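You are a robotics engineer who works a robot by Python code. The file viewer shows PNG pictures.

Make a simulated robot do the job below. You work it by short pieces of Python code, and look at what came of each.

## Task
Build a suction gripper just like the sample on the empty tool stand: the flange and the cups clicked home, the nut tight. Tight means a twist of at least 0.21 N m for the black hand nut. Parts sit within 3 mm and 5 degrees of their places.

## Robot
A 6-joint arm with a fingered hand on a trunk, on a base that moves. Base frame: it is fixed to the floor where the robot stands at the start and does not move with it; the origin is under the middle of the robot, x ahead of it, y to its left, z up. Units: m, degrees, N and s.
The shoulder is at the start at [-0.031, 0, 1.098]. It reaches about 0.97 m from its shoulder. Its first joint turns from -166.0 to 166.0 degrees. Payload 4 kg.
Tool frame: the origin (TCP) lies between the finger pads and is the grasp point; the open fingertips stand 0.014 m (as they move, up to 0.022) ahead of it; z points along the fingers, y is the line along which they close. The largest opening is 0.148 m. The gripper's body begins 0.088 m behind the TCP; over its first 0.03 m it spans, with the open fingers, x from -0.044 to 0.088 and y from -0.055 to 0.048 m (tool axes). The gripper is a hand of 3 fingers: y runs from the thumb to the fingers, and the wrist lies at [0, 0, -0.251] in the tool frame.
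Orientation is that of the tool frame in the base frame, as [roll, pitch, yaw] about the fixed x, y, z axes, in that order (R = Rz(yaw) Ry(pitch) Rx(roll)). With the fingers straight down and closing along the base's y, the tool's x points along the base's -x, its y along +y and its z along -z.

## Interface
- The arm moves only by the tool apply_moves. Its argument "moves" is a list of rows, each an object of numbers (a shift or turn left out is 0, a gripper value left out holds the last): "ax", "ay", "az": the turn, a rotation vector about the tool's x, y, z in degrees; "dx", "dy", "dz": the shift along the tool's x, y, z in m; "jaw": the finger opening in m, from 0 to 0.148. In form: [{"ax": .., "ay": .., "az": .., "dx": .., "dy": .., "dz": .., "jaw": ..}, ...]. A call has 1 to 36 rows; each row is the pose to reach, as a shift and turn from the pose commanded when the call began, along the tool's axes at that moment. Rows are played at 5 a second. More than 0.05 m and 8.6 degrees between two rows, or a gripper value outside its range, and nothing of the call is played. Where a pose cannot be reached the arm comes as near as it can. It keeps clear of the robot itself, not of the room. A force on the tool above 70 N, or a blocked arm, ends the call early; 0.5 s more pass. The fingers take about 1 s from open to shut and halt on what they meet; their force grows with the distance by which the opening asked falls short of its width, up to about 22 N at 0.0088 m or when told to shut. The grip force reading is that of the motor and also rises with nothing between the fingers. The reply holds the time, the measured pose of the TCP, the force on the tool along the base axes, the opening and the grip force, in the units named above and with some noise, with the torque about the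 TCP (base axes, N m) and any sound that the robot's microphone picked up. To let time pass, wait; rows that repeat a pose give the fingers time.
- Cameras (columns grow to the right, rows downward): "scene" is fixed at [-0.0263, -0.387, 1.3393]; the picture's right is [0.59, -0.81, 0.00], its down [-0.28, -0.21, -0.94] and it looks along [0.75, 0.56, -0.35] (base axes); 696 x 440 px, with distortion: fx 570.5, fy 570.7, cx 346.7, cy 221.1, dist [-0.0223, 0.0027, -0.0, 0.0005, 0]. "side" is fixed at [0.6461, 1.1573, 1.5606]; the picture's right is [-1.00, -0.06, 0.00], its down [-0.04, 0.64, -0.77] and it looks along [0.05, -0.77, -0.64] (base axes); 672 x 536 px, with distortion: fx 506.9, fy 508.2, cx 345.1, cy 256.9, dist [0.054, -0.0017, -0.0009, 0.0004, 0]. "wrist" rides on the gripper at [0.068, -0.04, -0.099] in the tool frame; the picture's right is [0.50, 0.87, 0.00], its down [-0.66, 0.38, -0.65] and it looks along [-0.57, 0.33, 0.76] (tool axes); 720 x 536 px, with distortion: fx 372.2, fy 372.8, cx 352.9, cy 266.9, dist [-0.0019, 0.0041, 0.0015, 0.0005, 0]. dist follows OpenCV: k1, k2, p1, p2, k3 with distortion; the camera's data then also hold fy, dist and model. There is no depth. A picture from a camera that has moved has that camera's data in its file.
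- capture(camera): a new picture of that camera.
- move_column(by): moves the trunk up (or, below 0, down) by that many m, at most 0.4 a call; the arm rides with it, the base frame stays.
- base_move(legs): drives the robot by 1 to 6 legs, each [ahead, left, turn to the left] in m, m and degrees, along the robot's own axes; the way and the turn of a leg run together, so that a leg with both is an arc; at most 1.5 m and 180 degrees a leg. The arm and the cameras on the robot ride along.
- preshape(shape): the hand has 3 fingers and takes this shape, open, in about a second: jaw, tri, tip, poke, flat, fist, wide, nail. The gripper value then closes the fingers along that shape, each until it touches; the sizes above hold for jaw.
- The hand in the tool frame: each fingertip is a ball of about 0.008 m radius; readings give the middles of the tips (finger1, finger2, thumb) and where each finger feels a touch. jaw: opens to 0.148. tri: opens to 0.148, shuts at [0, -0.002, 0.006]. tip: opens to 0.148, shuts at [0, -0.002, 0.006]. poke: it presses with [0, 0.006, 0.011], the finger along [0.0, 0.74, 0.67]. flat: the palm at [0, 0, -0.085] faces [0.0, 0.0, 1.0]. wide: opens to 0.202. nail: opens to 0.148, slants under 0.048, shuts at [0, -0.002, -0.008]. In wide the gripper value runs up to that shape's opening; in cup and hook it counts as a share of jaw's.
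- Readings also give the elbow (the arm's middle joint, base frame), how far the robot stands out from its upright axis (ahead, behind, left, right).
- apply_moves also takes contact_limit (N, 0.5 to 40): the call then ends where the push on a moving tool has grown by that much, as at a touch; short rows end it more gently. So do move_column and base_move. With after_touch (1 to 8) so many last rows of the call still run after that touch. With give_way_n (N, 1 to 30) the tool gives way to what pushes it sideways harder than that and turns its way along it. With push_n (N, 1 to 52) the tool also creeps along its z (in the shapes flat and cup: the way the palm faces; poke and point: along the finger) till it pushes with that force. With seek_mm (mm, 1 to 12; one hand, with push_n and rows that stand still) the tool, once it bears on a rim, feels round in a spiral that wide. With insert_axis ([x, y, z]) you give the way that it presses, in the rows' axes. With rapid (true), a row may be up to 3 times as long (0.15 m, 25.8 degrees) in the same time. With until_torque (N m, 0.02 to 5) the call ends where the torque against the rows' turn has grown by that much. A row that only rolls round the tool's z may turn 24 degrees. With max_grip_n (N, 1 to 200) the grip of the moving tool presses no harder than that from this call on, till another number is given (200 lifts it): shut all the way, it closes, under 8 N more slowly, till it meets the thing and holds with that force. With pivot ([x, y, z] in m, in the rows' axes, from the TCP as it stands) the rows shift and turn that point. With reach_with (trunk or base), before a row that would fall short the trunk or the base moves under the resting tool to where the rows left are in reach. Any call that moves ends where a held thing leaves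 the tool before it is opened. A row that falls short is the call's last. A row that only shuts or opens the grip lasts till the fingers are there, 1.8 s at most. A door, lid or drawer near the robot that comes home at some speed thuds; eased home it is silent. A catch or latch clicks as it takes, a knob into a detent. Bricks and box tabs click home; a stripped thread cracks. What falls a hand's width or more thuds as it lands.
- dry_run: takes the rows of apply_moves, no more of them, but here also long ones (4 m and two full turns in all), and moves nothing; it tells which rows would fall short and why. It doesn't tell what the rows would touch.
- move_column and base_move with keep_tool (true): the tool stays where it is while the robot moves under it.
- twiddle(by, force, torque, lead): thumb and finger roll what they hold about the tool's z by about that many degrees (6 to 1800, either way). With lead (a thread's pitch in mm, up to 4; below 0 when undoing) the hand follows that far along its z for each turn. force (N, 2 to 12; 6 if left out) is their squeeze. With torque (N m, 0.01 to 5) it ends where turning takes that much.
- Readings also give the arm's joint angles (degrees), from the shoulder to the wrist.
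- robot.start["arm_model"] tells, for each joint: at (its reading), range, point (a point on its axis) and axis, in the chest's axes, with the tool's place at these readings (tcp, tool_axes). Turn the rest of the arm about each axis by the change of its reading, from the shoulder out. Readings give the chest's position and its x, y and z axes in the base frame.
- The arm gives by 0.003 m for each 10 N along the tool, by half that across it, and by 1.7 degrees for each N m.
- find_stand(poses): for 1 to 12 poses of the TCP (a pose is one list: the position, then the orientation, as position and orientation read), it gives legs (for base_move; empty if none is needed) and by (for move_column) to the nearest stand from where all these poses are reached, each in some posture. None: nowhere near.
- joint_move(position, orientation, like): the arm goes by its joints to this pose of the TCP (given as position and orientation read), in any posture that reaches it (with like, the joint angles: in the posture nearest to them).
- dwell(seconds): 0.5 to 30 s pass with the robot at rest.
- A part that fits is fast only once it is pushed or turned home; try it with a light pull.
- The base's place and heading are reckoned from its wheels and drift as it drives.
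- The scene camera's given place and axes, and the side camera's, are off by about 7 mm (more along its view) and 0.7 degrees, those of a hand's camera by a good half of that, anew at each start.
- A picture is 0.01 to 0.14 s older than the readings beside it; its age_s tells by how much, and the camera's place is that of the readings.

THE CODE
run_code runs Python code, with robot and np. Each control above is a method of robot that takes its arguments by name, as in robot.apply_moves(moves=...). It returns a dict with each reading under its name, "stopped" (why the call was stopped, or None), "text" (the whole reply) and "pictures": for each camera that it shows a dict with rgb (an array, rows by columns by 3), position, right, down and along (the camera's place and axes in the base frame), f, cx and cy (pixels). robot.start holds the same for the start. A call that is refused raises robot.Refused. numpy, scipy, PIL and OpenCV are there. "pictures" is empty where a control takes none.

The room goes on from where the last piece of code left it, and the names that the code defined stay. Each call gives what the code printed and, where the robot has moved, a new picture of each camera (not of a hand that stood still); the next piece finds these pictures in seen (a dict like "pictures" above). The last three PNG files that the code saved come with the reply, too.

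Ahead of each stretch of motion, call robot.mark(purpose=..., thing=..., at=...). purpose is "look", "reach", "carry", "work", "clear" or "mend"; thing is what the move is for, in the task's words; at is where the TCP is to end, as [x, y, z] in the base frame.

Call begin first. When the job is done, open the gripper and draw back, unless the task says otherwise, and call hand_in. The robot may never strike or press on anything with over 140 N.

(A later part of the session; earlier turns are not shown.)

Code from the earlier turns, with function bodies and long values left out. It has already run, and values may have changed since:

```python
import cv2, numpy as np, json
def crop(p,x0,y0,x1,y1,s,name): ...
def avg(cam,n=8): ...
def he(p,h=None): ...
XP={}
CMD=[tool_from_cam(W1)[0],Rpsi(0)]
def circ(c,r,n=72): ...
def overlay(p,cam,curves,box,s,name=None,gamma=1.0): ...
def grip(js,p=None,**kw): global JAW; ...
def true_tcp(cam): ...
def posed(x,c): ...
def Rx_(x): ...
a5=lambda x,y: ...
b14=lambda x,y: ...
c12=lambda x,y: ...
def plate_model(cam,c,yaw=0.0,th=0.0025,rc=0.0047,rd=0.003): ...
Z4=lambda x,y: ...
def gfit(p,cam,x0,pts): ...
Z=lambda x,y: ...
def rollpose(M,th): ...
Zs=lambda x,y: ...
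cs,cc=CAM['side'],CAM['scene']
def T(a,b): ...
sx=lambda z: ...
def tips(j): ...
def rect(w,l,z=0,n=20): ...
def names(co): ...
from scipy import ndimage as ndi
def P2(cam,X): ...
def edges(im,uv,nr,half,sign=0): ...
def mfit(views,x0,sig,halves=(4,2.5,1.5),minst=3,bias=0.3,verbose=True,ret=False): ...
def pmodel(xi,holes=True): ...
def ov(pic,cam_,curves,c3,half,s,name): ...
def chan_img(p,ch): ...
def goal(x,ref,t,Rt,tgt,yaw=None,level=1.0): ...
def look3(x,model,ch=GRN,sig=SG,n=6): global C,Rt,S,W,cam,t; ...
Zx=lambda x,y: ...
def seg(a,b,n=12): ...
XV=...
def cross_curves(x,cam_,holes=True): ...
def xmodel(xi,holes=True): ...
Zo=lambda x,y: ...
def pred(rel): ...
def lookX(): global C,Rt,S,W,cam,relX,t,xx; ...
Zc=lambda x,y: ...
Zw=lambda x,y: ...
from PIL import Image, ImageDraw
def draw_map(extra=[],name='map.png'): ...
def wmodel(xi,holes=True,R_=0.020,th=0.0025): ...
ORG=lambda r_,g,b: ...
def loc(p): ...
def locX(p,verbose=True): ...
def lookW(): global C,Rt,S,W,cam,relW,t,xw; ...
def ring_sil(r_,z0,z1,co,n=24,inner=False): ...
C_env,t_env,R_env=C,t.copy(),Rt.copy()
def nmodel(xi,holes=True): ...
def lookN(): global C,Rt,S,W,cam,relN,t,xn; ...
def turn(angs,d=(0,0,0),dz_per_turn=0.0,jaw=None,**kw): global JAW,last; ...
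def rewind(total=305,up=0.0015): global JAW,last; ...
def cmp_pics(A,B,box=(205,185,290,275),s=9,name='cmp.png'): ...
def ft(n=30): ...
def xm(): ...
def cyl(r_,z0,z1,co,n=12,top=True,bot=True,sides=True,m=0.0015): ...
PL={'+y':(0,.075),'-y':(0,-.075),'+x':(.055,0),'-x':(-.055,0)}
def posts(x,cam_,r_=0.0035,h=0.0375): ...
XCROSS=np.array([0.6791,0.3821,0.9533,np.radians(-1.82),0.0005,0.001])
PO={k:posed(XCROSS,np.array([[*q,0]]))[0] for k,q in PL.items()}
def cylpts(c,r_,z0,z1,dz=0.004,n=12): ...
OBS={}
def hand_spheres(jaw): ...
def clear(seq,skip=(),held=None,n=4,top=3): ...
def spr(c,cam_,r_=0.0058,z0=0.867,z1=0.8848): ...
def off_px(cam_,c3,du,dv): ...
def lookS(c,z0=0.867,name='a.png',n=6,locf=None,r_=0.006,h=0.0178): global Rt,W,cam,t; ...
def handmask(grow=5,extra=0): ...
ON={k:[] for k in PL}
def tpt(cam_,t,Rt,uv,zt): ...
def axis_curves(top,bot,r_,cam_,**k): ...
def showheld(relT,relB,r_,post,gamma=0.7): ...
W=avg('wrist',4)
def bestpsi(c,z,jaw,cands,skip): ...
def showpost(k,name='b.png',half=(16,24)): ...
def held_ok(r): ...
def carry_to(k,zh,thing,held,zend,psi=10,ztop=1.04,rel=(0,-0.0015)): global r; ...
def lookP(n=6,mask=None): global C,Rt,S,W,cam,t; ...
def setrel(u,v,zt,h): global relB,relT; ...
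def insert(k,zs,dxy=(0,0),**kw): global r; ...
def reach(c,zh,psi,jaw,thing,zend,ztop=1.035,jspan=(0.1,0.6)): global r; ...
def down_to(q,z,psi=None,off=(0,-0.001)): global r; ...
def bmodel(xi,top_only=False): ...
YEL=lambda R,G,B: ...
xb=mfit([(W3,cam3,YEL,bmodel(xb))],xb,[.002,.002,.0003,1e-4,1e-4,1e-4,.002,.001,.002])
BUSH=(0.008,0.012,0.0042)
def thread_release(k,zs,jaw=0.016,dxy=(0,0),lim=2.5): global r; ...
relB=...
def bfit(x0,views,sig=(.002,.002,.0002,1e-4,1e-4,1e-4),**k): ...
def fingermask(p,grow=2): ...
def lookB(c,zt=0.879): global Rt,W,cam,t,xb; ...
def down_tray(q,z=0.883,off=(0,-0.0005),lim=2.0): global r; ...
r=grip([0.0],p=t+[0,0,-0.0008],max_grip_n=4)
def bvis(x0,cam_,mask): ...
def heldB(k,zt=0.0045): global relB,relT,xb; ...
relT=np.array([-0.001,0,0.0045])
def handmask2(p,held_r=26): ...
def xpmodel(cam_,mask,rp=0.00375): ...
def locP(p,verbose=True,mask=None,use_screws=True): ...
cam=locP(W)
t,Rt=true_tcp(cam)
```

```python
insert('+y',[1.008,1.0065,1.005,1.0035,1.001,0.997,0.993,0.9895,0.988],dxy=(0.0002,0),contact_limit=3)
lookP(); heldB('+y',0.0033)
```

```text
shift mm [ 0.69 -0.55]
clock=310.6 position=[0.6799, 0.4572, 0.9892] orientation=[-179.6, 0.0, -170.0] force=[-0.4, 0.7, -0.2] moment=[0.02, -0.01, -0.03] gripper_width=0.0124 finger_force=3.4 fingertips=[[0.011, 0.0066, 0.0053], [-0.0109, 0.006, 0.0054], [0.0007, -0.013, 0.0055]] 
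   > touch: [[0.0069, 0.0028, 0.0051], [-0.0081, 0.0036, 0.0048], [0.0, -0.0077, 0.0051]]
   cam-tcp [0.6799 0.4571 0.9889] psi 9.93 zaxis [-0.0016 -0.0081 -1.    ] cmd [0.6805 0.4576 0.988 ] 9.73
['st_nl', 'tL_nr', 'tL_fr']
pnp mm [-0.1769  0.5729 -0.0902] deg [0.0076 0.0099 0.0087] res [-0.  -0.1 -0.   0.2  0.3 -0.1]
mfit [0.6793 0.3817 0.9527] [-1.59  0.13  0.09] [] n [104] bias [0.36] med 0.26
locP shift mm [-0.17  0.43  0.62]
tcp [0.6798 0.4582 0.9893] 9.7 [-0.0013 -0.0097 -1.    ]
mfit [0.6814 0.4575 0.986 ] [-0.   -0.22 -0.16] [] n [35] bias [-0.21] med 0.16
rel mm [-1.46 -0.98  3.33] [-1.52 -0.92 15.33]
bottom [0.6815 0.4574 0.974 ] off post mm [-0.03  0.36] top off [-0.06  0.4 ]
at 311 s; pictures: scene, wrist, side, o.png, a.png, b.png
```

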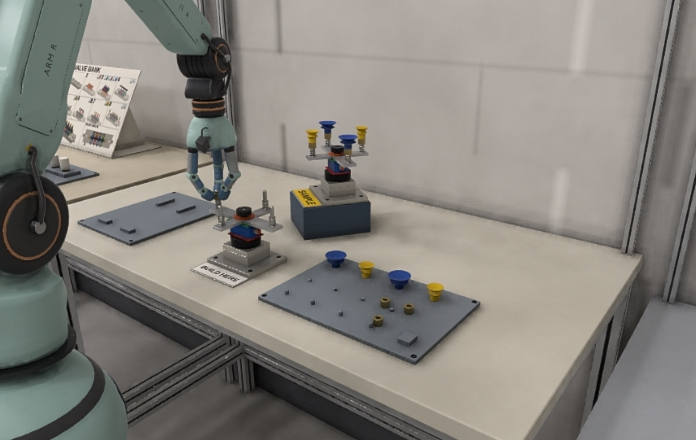

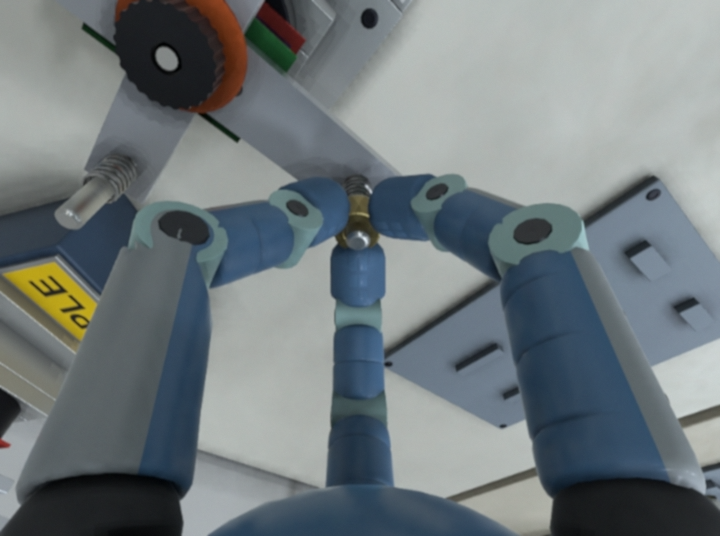

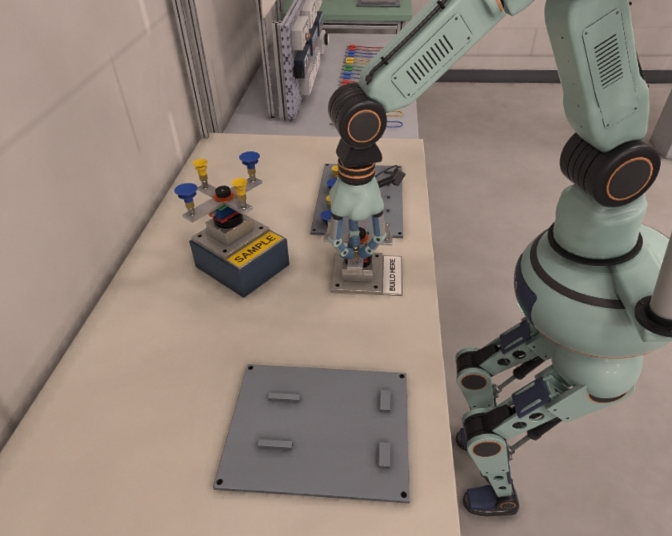

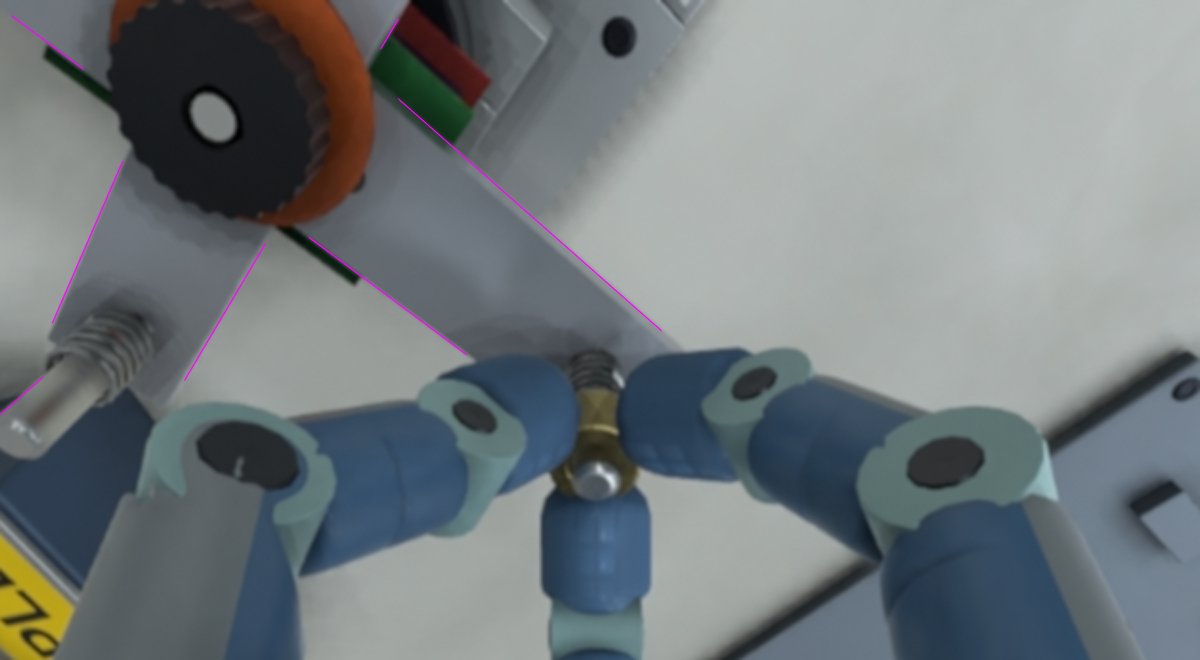

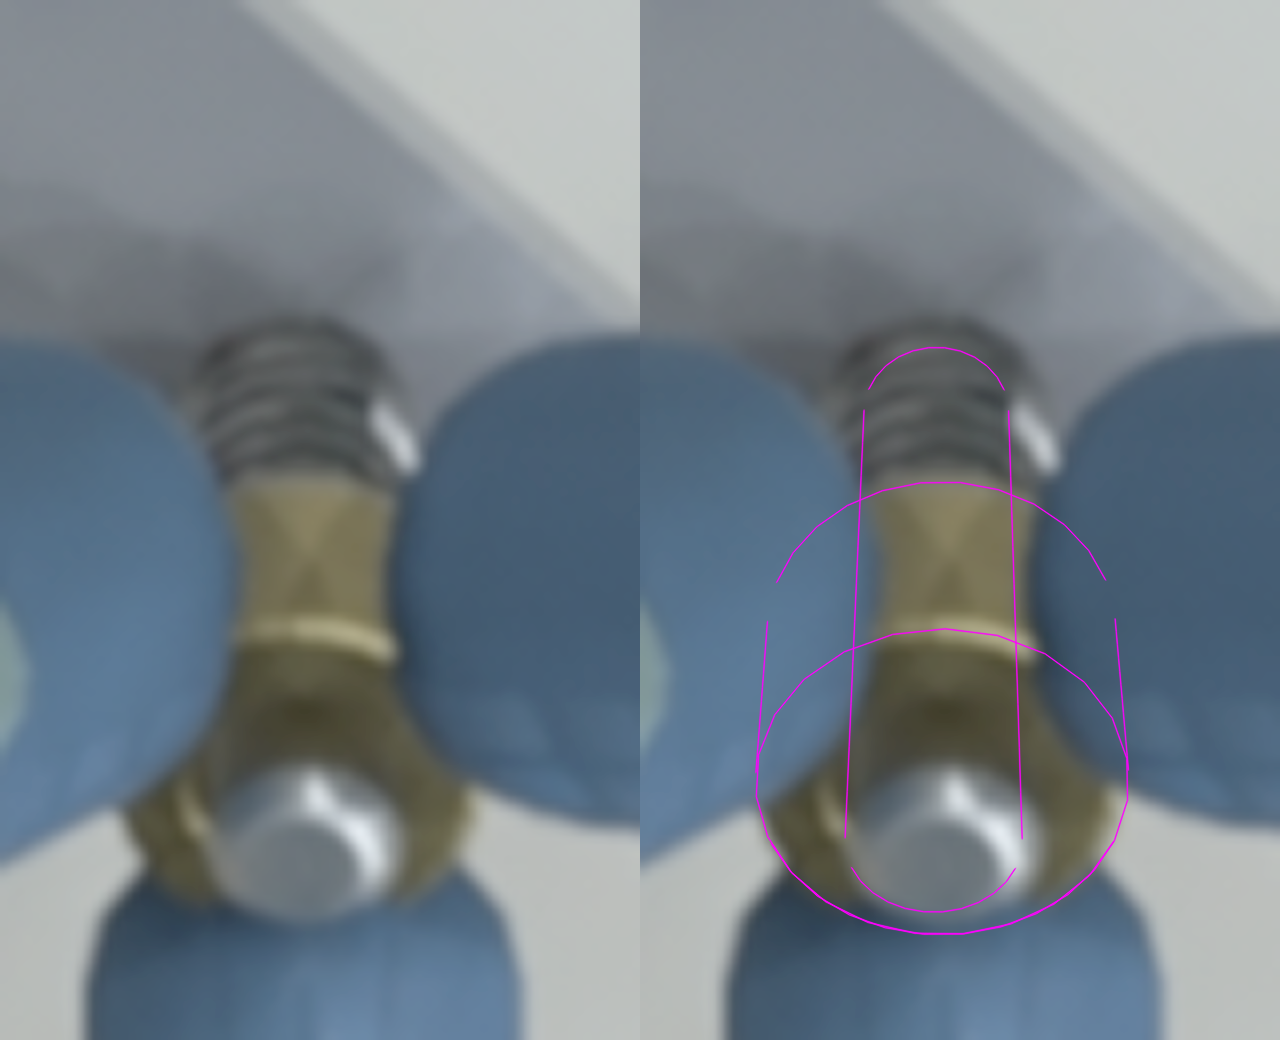

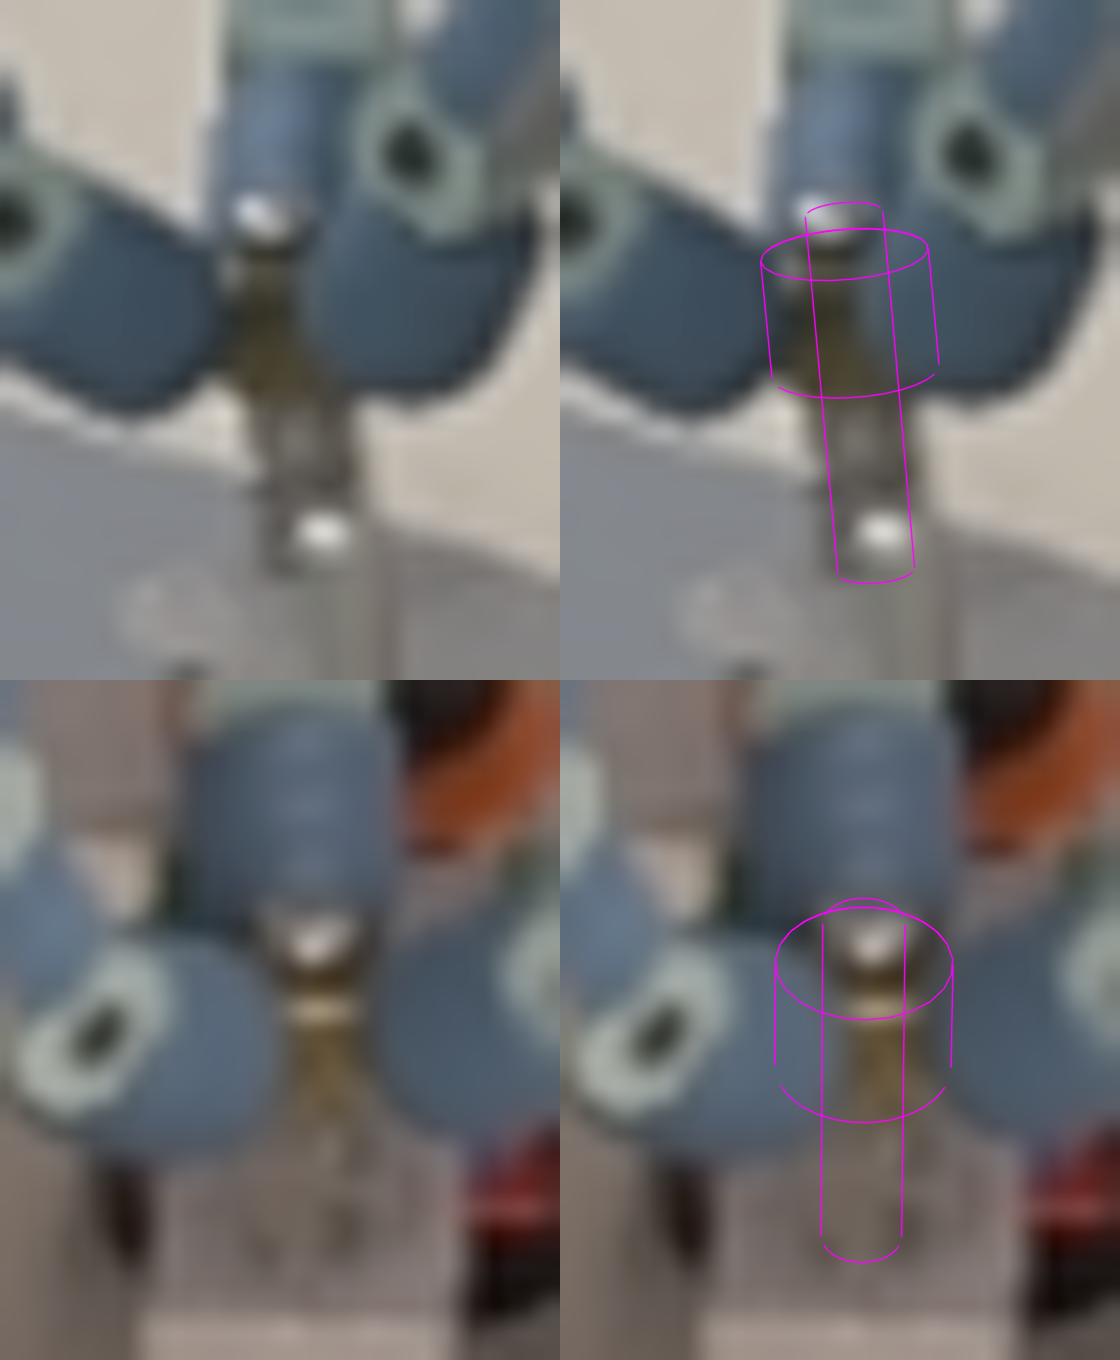

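```python
def release(k,thing,jaw,tag):
    global r
    CMD[0]=t.copy(); CMD[1]=Rt.copy()
    robot.mark(purpose='clear',thing=thing,at=list(t))
    r=grip([jaw],max_grip_n=200); ON[k].append(tag)
    if tag=='bush': OBS['post'+k]=np.vstack([OBS['post'+k],cylpts(PO[k],.008,.971,.983)])
release('+y','brass bushing',0.019,'bush')
Wr=avg('wrist',2); crop(Wr,320,150,400,265,6,'g.png')
bestpsi(XP['b2'],0.8835,0.019,[30,38,46],('b2',))
reach(XP['b2'],0.903,40,0.019,'brass bushing',0.8835,ztop=1.04)
lookB(XP['b2']); C=avg('scene',10); S=avg('side',10); showpost('+y')
```

```text
clock=311.7 position=[0.6798, 0.4572, 0.9892] orientation=[-179.6, 0.0, -170.0] force=[0.1, 0.2, 0.1] moment=[0.0, -0.01, 0.03] gripper_width=0.0197 finger_force=0.1 fingertips=[[0.0146, 0.0082, 0.0055], [-0.0143, 0.008, 0.0049], [-0.0001, -0.0163, 0.0047]] 
   > mean force: [0.08, 0.1, 0.11]
   cam-tcp [0.6799 0.4571 0.9889] psi 9.93 zaxis [-0.0016 -0.008  -1.    ] cmd [0.6798 0.4582 0.9893] 9.7
30 gaps [('b3', np.float64(3.2), 0), ('pegs', np.float64(5.9), 0), ('b4', np.float64(17.1), 0)] rows 1
38 gaps [('b3', np.float64(6.1), 0), ('pegs', np.float64(8.2), 0), ('b4', np.float64(14.8), 0)] rows 1
46 gaps [('pegs', np.float64(6.0), 0), ('b3', np.float64(9.3), 0), ('b4', np.float64(13.5), 0)] rows 1
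gaps [('post+y', np.float64(2.3), 0), ('b2', np.float64(12.0), 14), ('b3', np.float64(17.3), 14), ('pegs', np.float64(21.0), 14), ('cross', np.float64(23.6), 0)] rows 15
clock=315.2 position=[0.6851, 0.0687, 0.9015] orientation=[179.6, 0.4, -139.3] force=[0.0, 0.1, 0.4] moment=[0.02, -0.01, 0.03] gripper_width=0.017 finger_force=0.1 fingertips=[[0.0153, 0.009, 0.0055], [-0.0151, 0.0082, 0.0057], [-0.0007, -0.0168, 0.0056]] 
   cam-tcp [0.6856 0.0673 0.902 ] psi 40.61 zaxis [ 0.0014  0.0086 -1.    ] cmd [0.682  0.0665 0.903 ] 40.0
mfit [0.6843 0.0657 0.879 ] [ 0.  0. -0.] [] n [105] bias [-0.26] med 0.29
tcp [0.6856 0.0673 0.902 ] 40.6 [ 0.0014  0.0086 -1.    ] part in tool mm [ 2.19 -0.43 22.94]
at 315 s; pictures: scene, wrist, side, g.png, a.png, b.png
```

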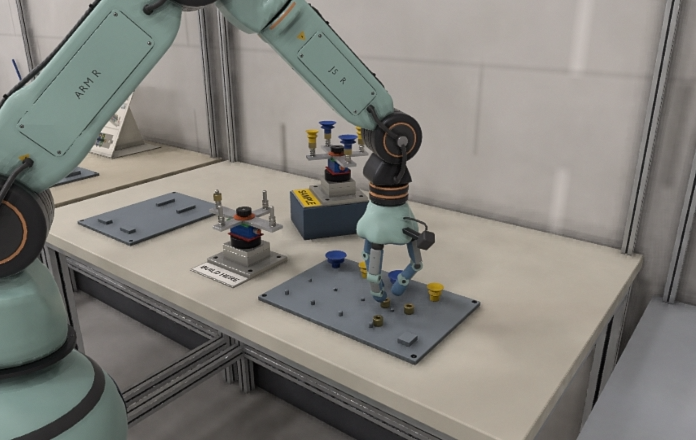

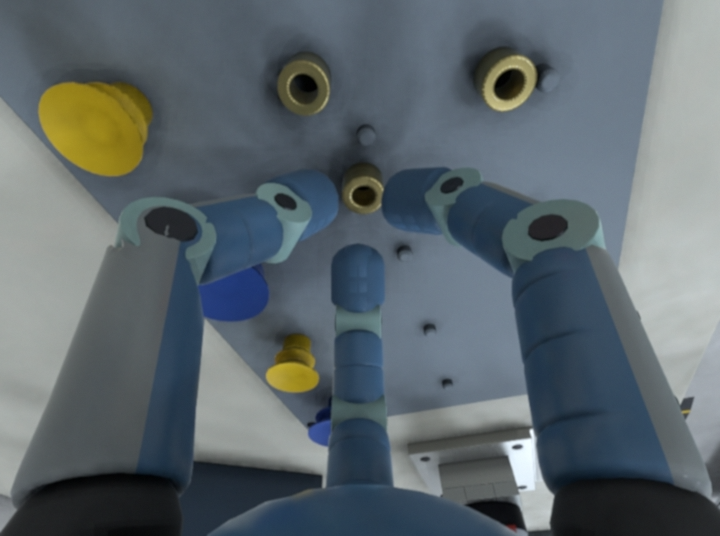

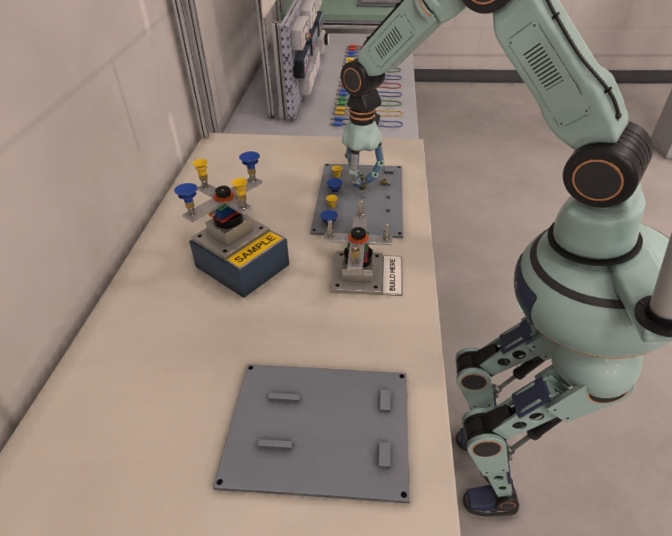

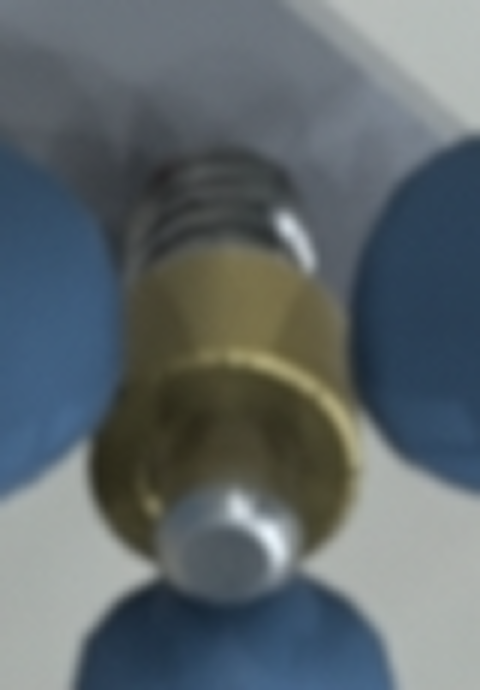

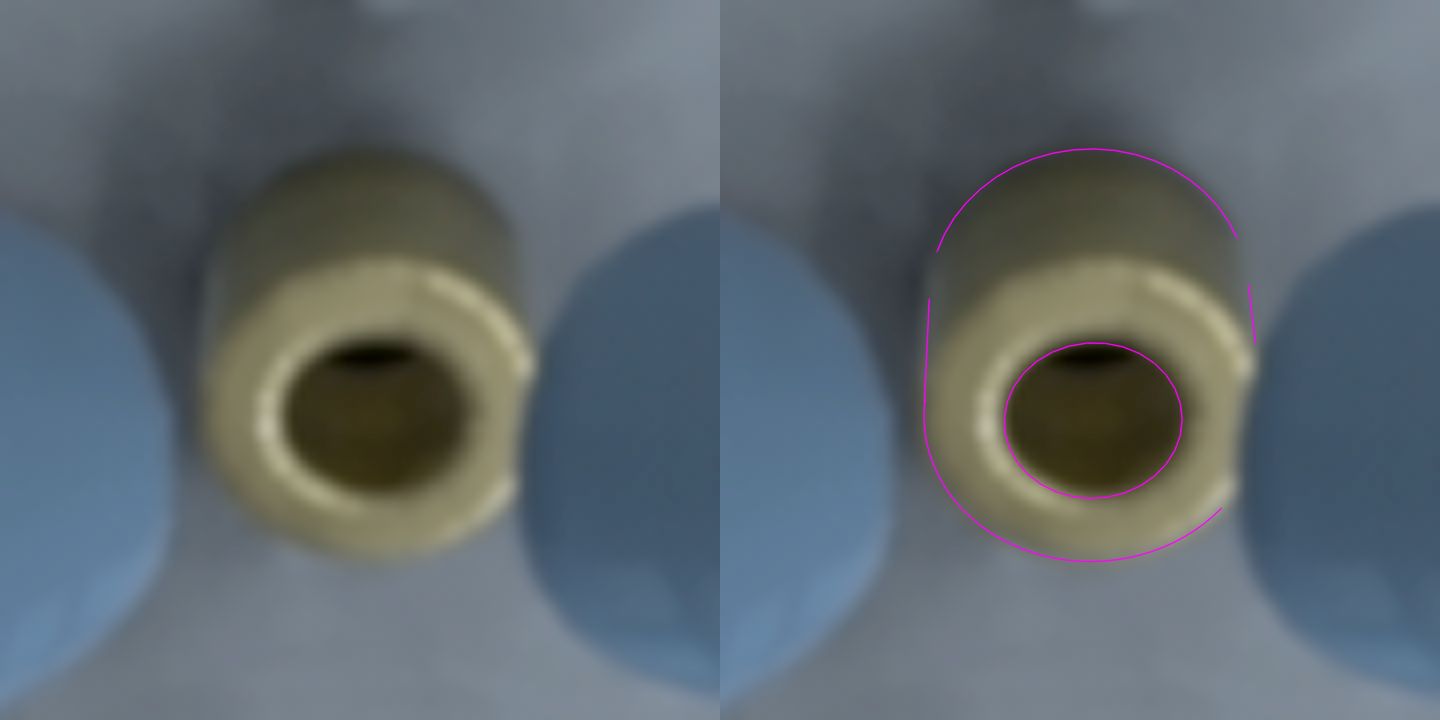

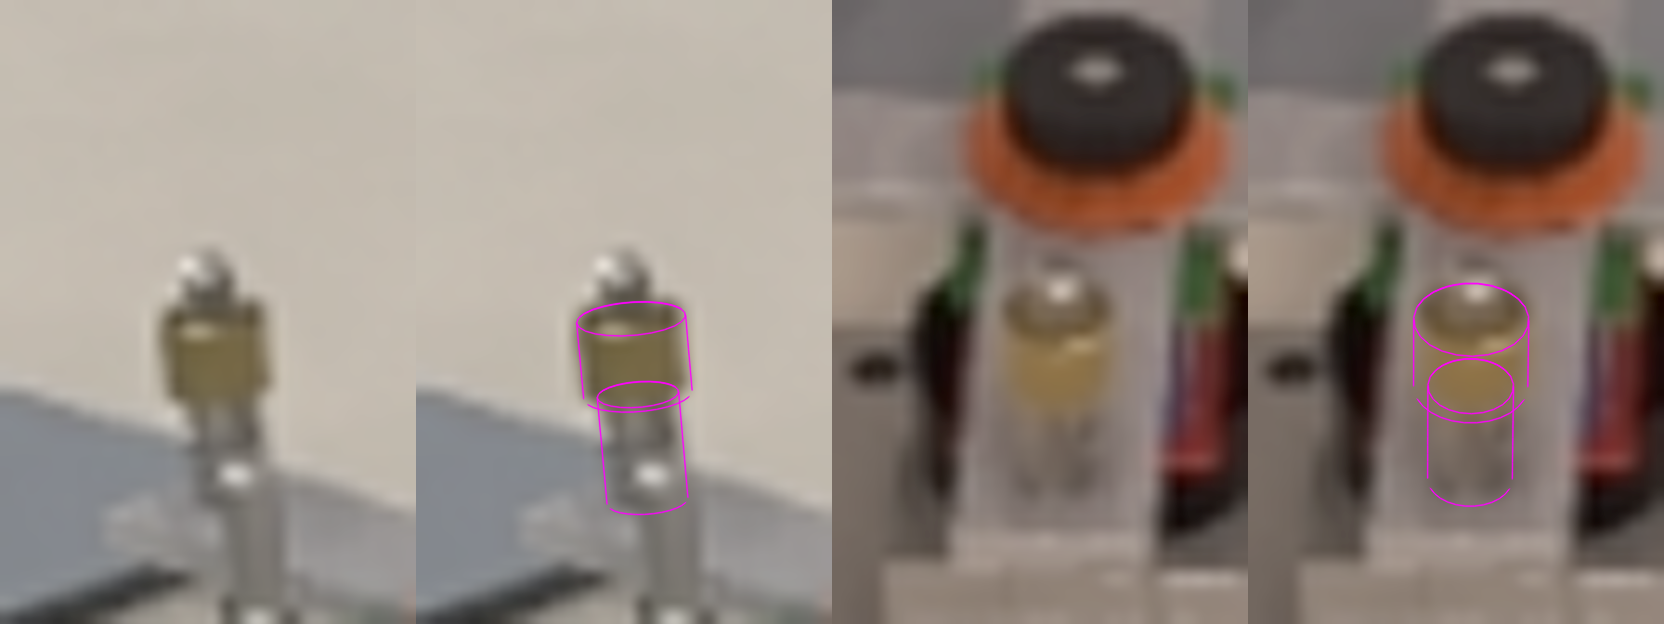

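```python
C=avg('scene',16); S=avg('side',16)
def crossfit(C_,S_):
    x=XCROSS.copy()
    def mm(x0,c_):
        cur=cross_curves(x0,c_,False); return lambda x,cam__:[posed(x,q) for q in cur]
    for i in range(2): x=mfit([(C_,cc,None,mm(x,cc)),(S_,cs,None,mm(x,cs))],x,[.0015,.0015,.001,.03,.01,.01],halves=(2,1.5),verbose=(i==1))
    return x
x=crossfit(C,S)
u,v=P2(cc,[[0.679,0.382,0.94]])[0]
Image.fromarray(np.vstack([overlay(q,cc,[],(int(u-50),int(v-36),int(u+50),int(v+32)),11) for q in (C_env,C)])).save('b.png')
ov(S,cs,xm()(x,cs),np.array([0.679,0.382,0.95]),45,11,'s.png')
```

```text
mfit [0.6793 0.3822 0.9534] [-1.45  0.12  0.03] [] n [111, 79] bias [0.12 0.07] med 0.12
at 315 s; pictures: b.png, s.png
```

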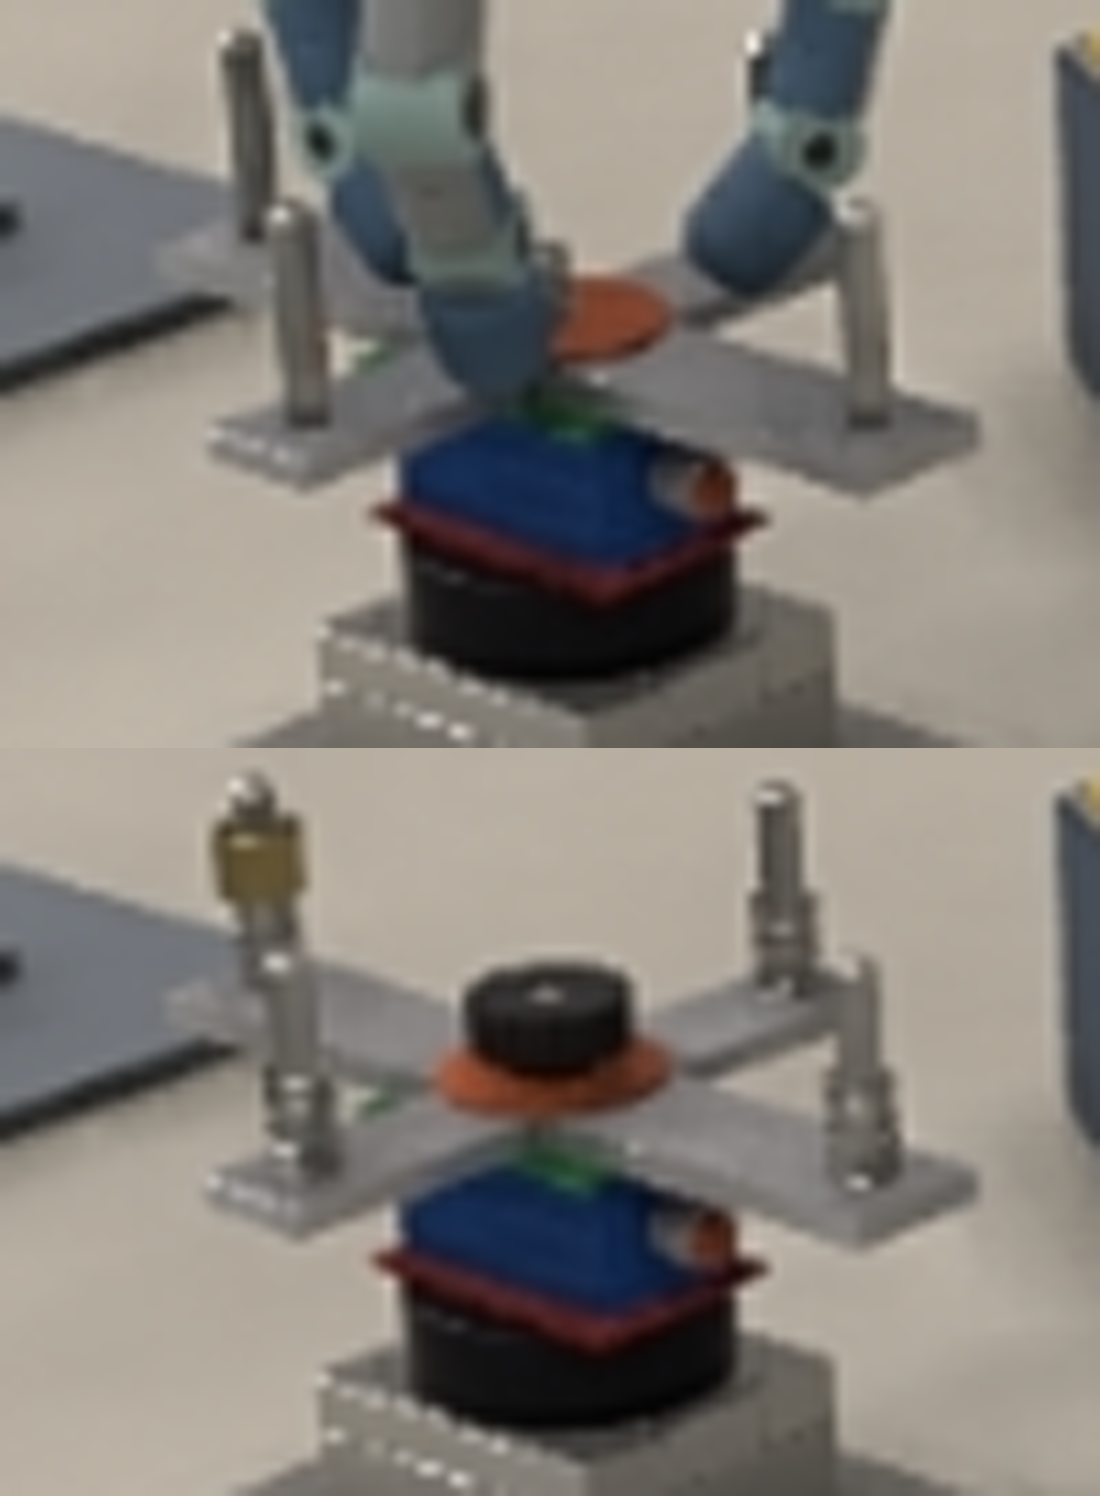

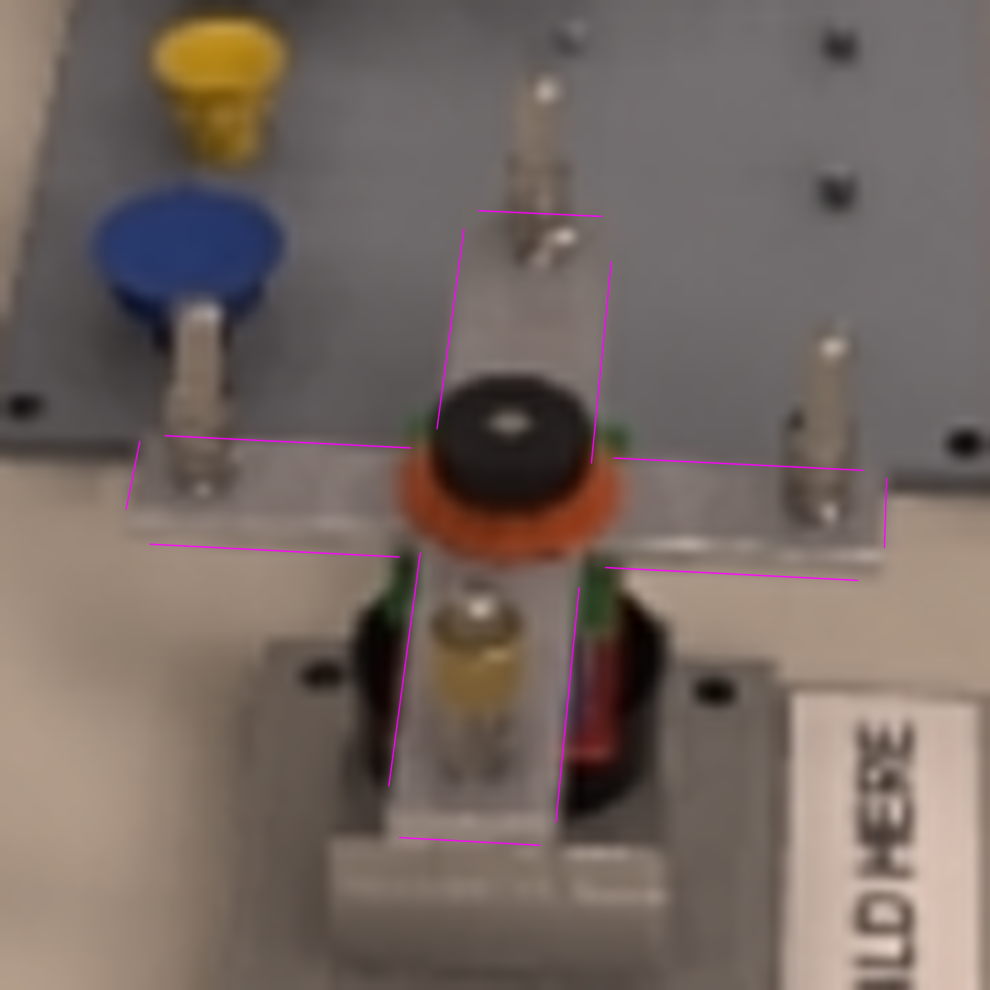

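```python
XCROSS=np.array([0.6792,0.3821,0.9533,np.radians(-1.55),0.001,0.001])
PO={k:posed(XCROSS,np.array([[*q,0]]))[0] for k,q in PL.items()}
down_tray(xb,z=0.8833,off=(0.0003,-0.0005))
lookB(xb)
```

```text
clock=317.2 position=[0.6844, 0.0654, 0.8832] orientation=[-179.9, -0.2, -139.4] force=[0.4, -0.1, 1.1] moment=[0.01, -0.01, -0.02] gripper_width=0.0171 finger_force=0.2 fingertips=[[0.0153, 0.009, 0.0055], [-0.0149, 0.0089, 0.0064], [-0.0007, -0.0168, 0.0056]] 
   > touch: [-, [-0.0143, 0.008, 0.0153], -]
   > stopped in row 6: the force on the tool changed by as much as was asked; the commanded pose now lies on the row's line, as far along as the tool got
   STOPPED stopped in row 6: the force on the tool changed by as much as was asked; the commanded pose now lies on the row's line, as far along as the tool got
   cam-tcp [0.6841 0.0649 0.8823] psi 40.55 zaxis [-0.0003 -0.0042 -1.    ] cmd [0.6842 0.0663 0.8833] 40.61
['st_fr']
pnp mm [-0.6623  0.2994  0.7227] deg [0.015  0.0019 0.0131] res [0.1 0.1]
mfit [0.6829 0.066  0.8791] [-0.  0. -0.] [] n [59] bias [0.21] med 0.17
tcp [0.6834 0.0652 0.883 ] 40.6 [-0.0004 -0.004  -1.    ] part in tool mm [-0.16  0.87  3.95]
at 317 s; pictures: scene, wrist, side, a.png
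```

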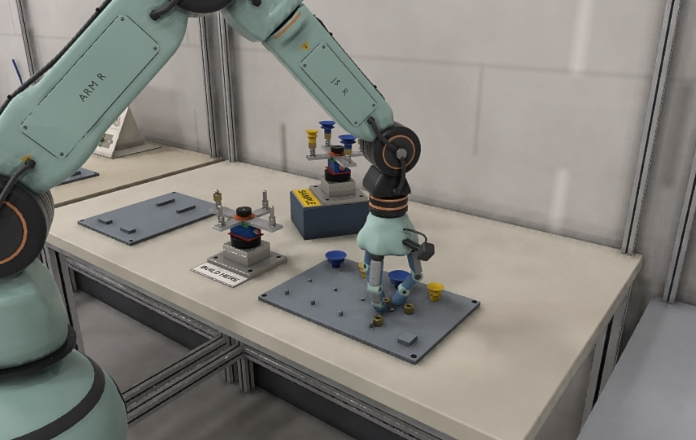

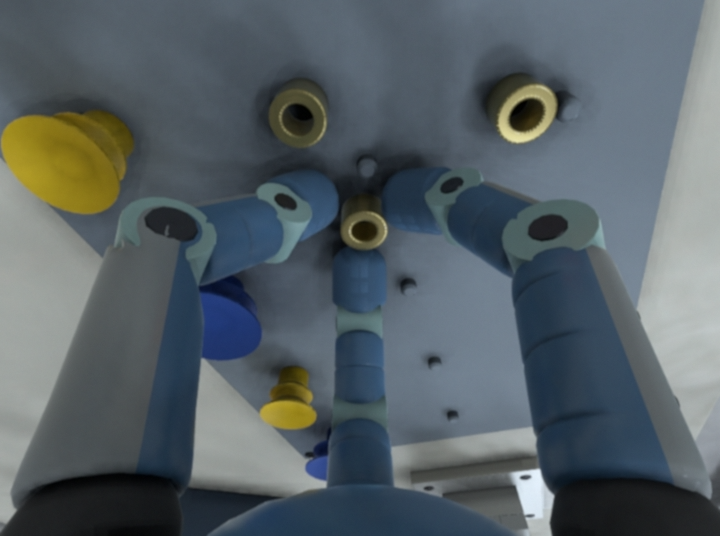

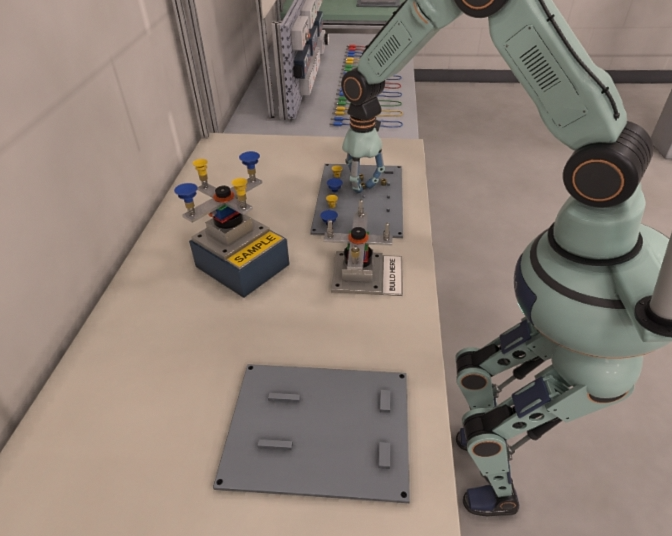

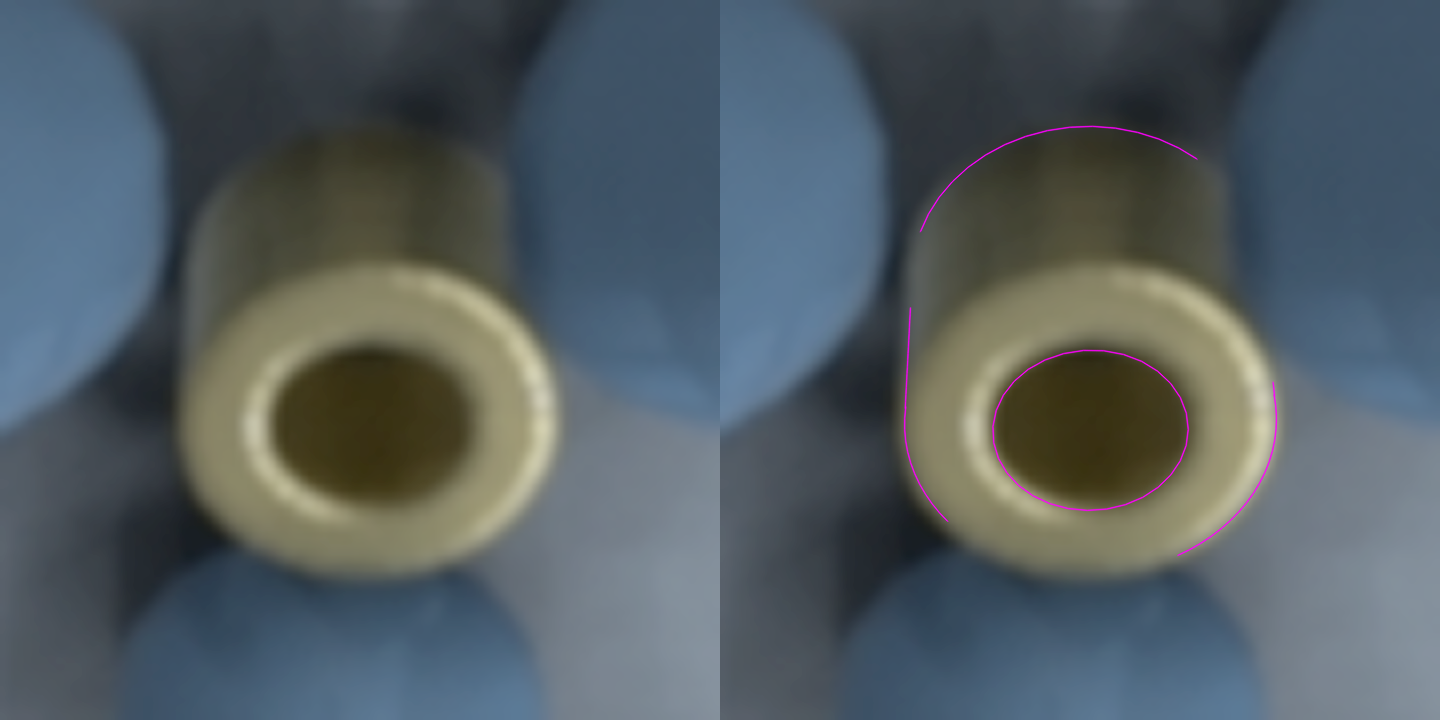

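```python
CMD[0]=t.copy(); CMD[1]=Rt.copy()
r=grip([0.0],max_grip_n=4)
if 'touch' in r and held_ok(r):
    del OBS['b2']
    carry_to('+x',1.016,'brass bushing',(0.008,0.017),0.988,rel=(-0.0005,-0.0003))
    lookP(); relT=np.array([-0.0003,0,0.0033]); heldB('+x',0.0033)
```

```text
clock=317.9 position=[0.6844, 0.0655, 0.8835] orientation=[-179.9, -0.2, -139.4] force=[-0.5, 0.2, 1.4] moment=[0.01, -0.01, -0.01] gripper_width=0.0087 finger_force=4.0 fingertips=[[0.0121, 0.007, 0.006], [-0.0123, 0.007, 0.0072], [0.0, -0.0133, 0.006]] 
   > mean force: [-0.08, 0.11, 1.28]
   > touch: [[0.0062, 0.0053, 0.006], [-0.0085, 0.0035, 0.0083], [-0.001, -0.0072, 0.006]]
   cam-tcp [0.684  0.0651 0.8825] psi 40.56 zaxis [-0.0004 -0.0037 -1.    ] cmd [0.6834 0.0652 0.883 ] 40.57
gaps [('post+x', np.float64(4.5), 12), ('pegs', np.float64(5.3), 0), ('b3', np.float64(10.9), 0), ('b4', np.float64(21.2), 0)] rows 13
clock=320.8 position=[0.7347, 0.3802, 1.0165] orientation=[180.0, 0.0, -169.8] force=[0.4, -0.2, -0.4] moment=[-0.01, 0.0, 0.01] gripper_width=0.0101 finger_force=3.8 fingertips=[[0.0121, 0.007, 0.006], [-0.0119, 0.0069, 0.0053], [0.0, -0.0133, 0.006]] 
   > touch: [[0.0059, 0.0051, 0.0058], [-0.0069, 0.0042, 0.0061], [-0.0016, -0.0072, 0.006]]
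   cam-tcp [0.7353 0.3806 1.0159] psi 10.12 zaxis [ 0.0004 -0.0016 -1.    ] cmd [0.7336 0.3808 1.016 ] 10.0
['st_nl', 'st_fr', 'st_fl', 'tL_fr', 'sa_nl']
pnp mm [-1.1413  0.1335 -0.3125] deg [0.0007 0.0084 0.014 ] res [-0.2 -0.   0.  -0.   0.2  0.   0.1 -0.1 -0.1  0. ]
mfit [0.6788 0.3819 0.9535] [-1.42  0.1   0.08] [] n [136] bias [0.19] med 0.17
locP shift mm [ 0.35  0.18 -0.19]
tcp [0.7345 0.3808 1.0155] 10.0 [ 0.0006 -0.0023 -1.    ]
mfit [0.7353 0.3808 1.012 ] [-0.    1.07 -1.06] [] n [44] bias [-0.18] med 0.21
rel mm [-0.81 -0.19  3.42] [-1.06  0.02 15.41]
bottom [0.7355 0.381  1.    ] off post mm [1.37 0.37] top off [1.15 0.15]
at 321 s; pictures: scene, wrist, side, o.png, a.png, b.png
```

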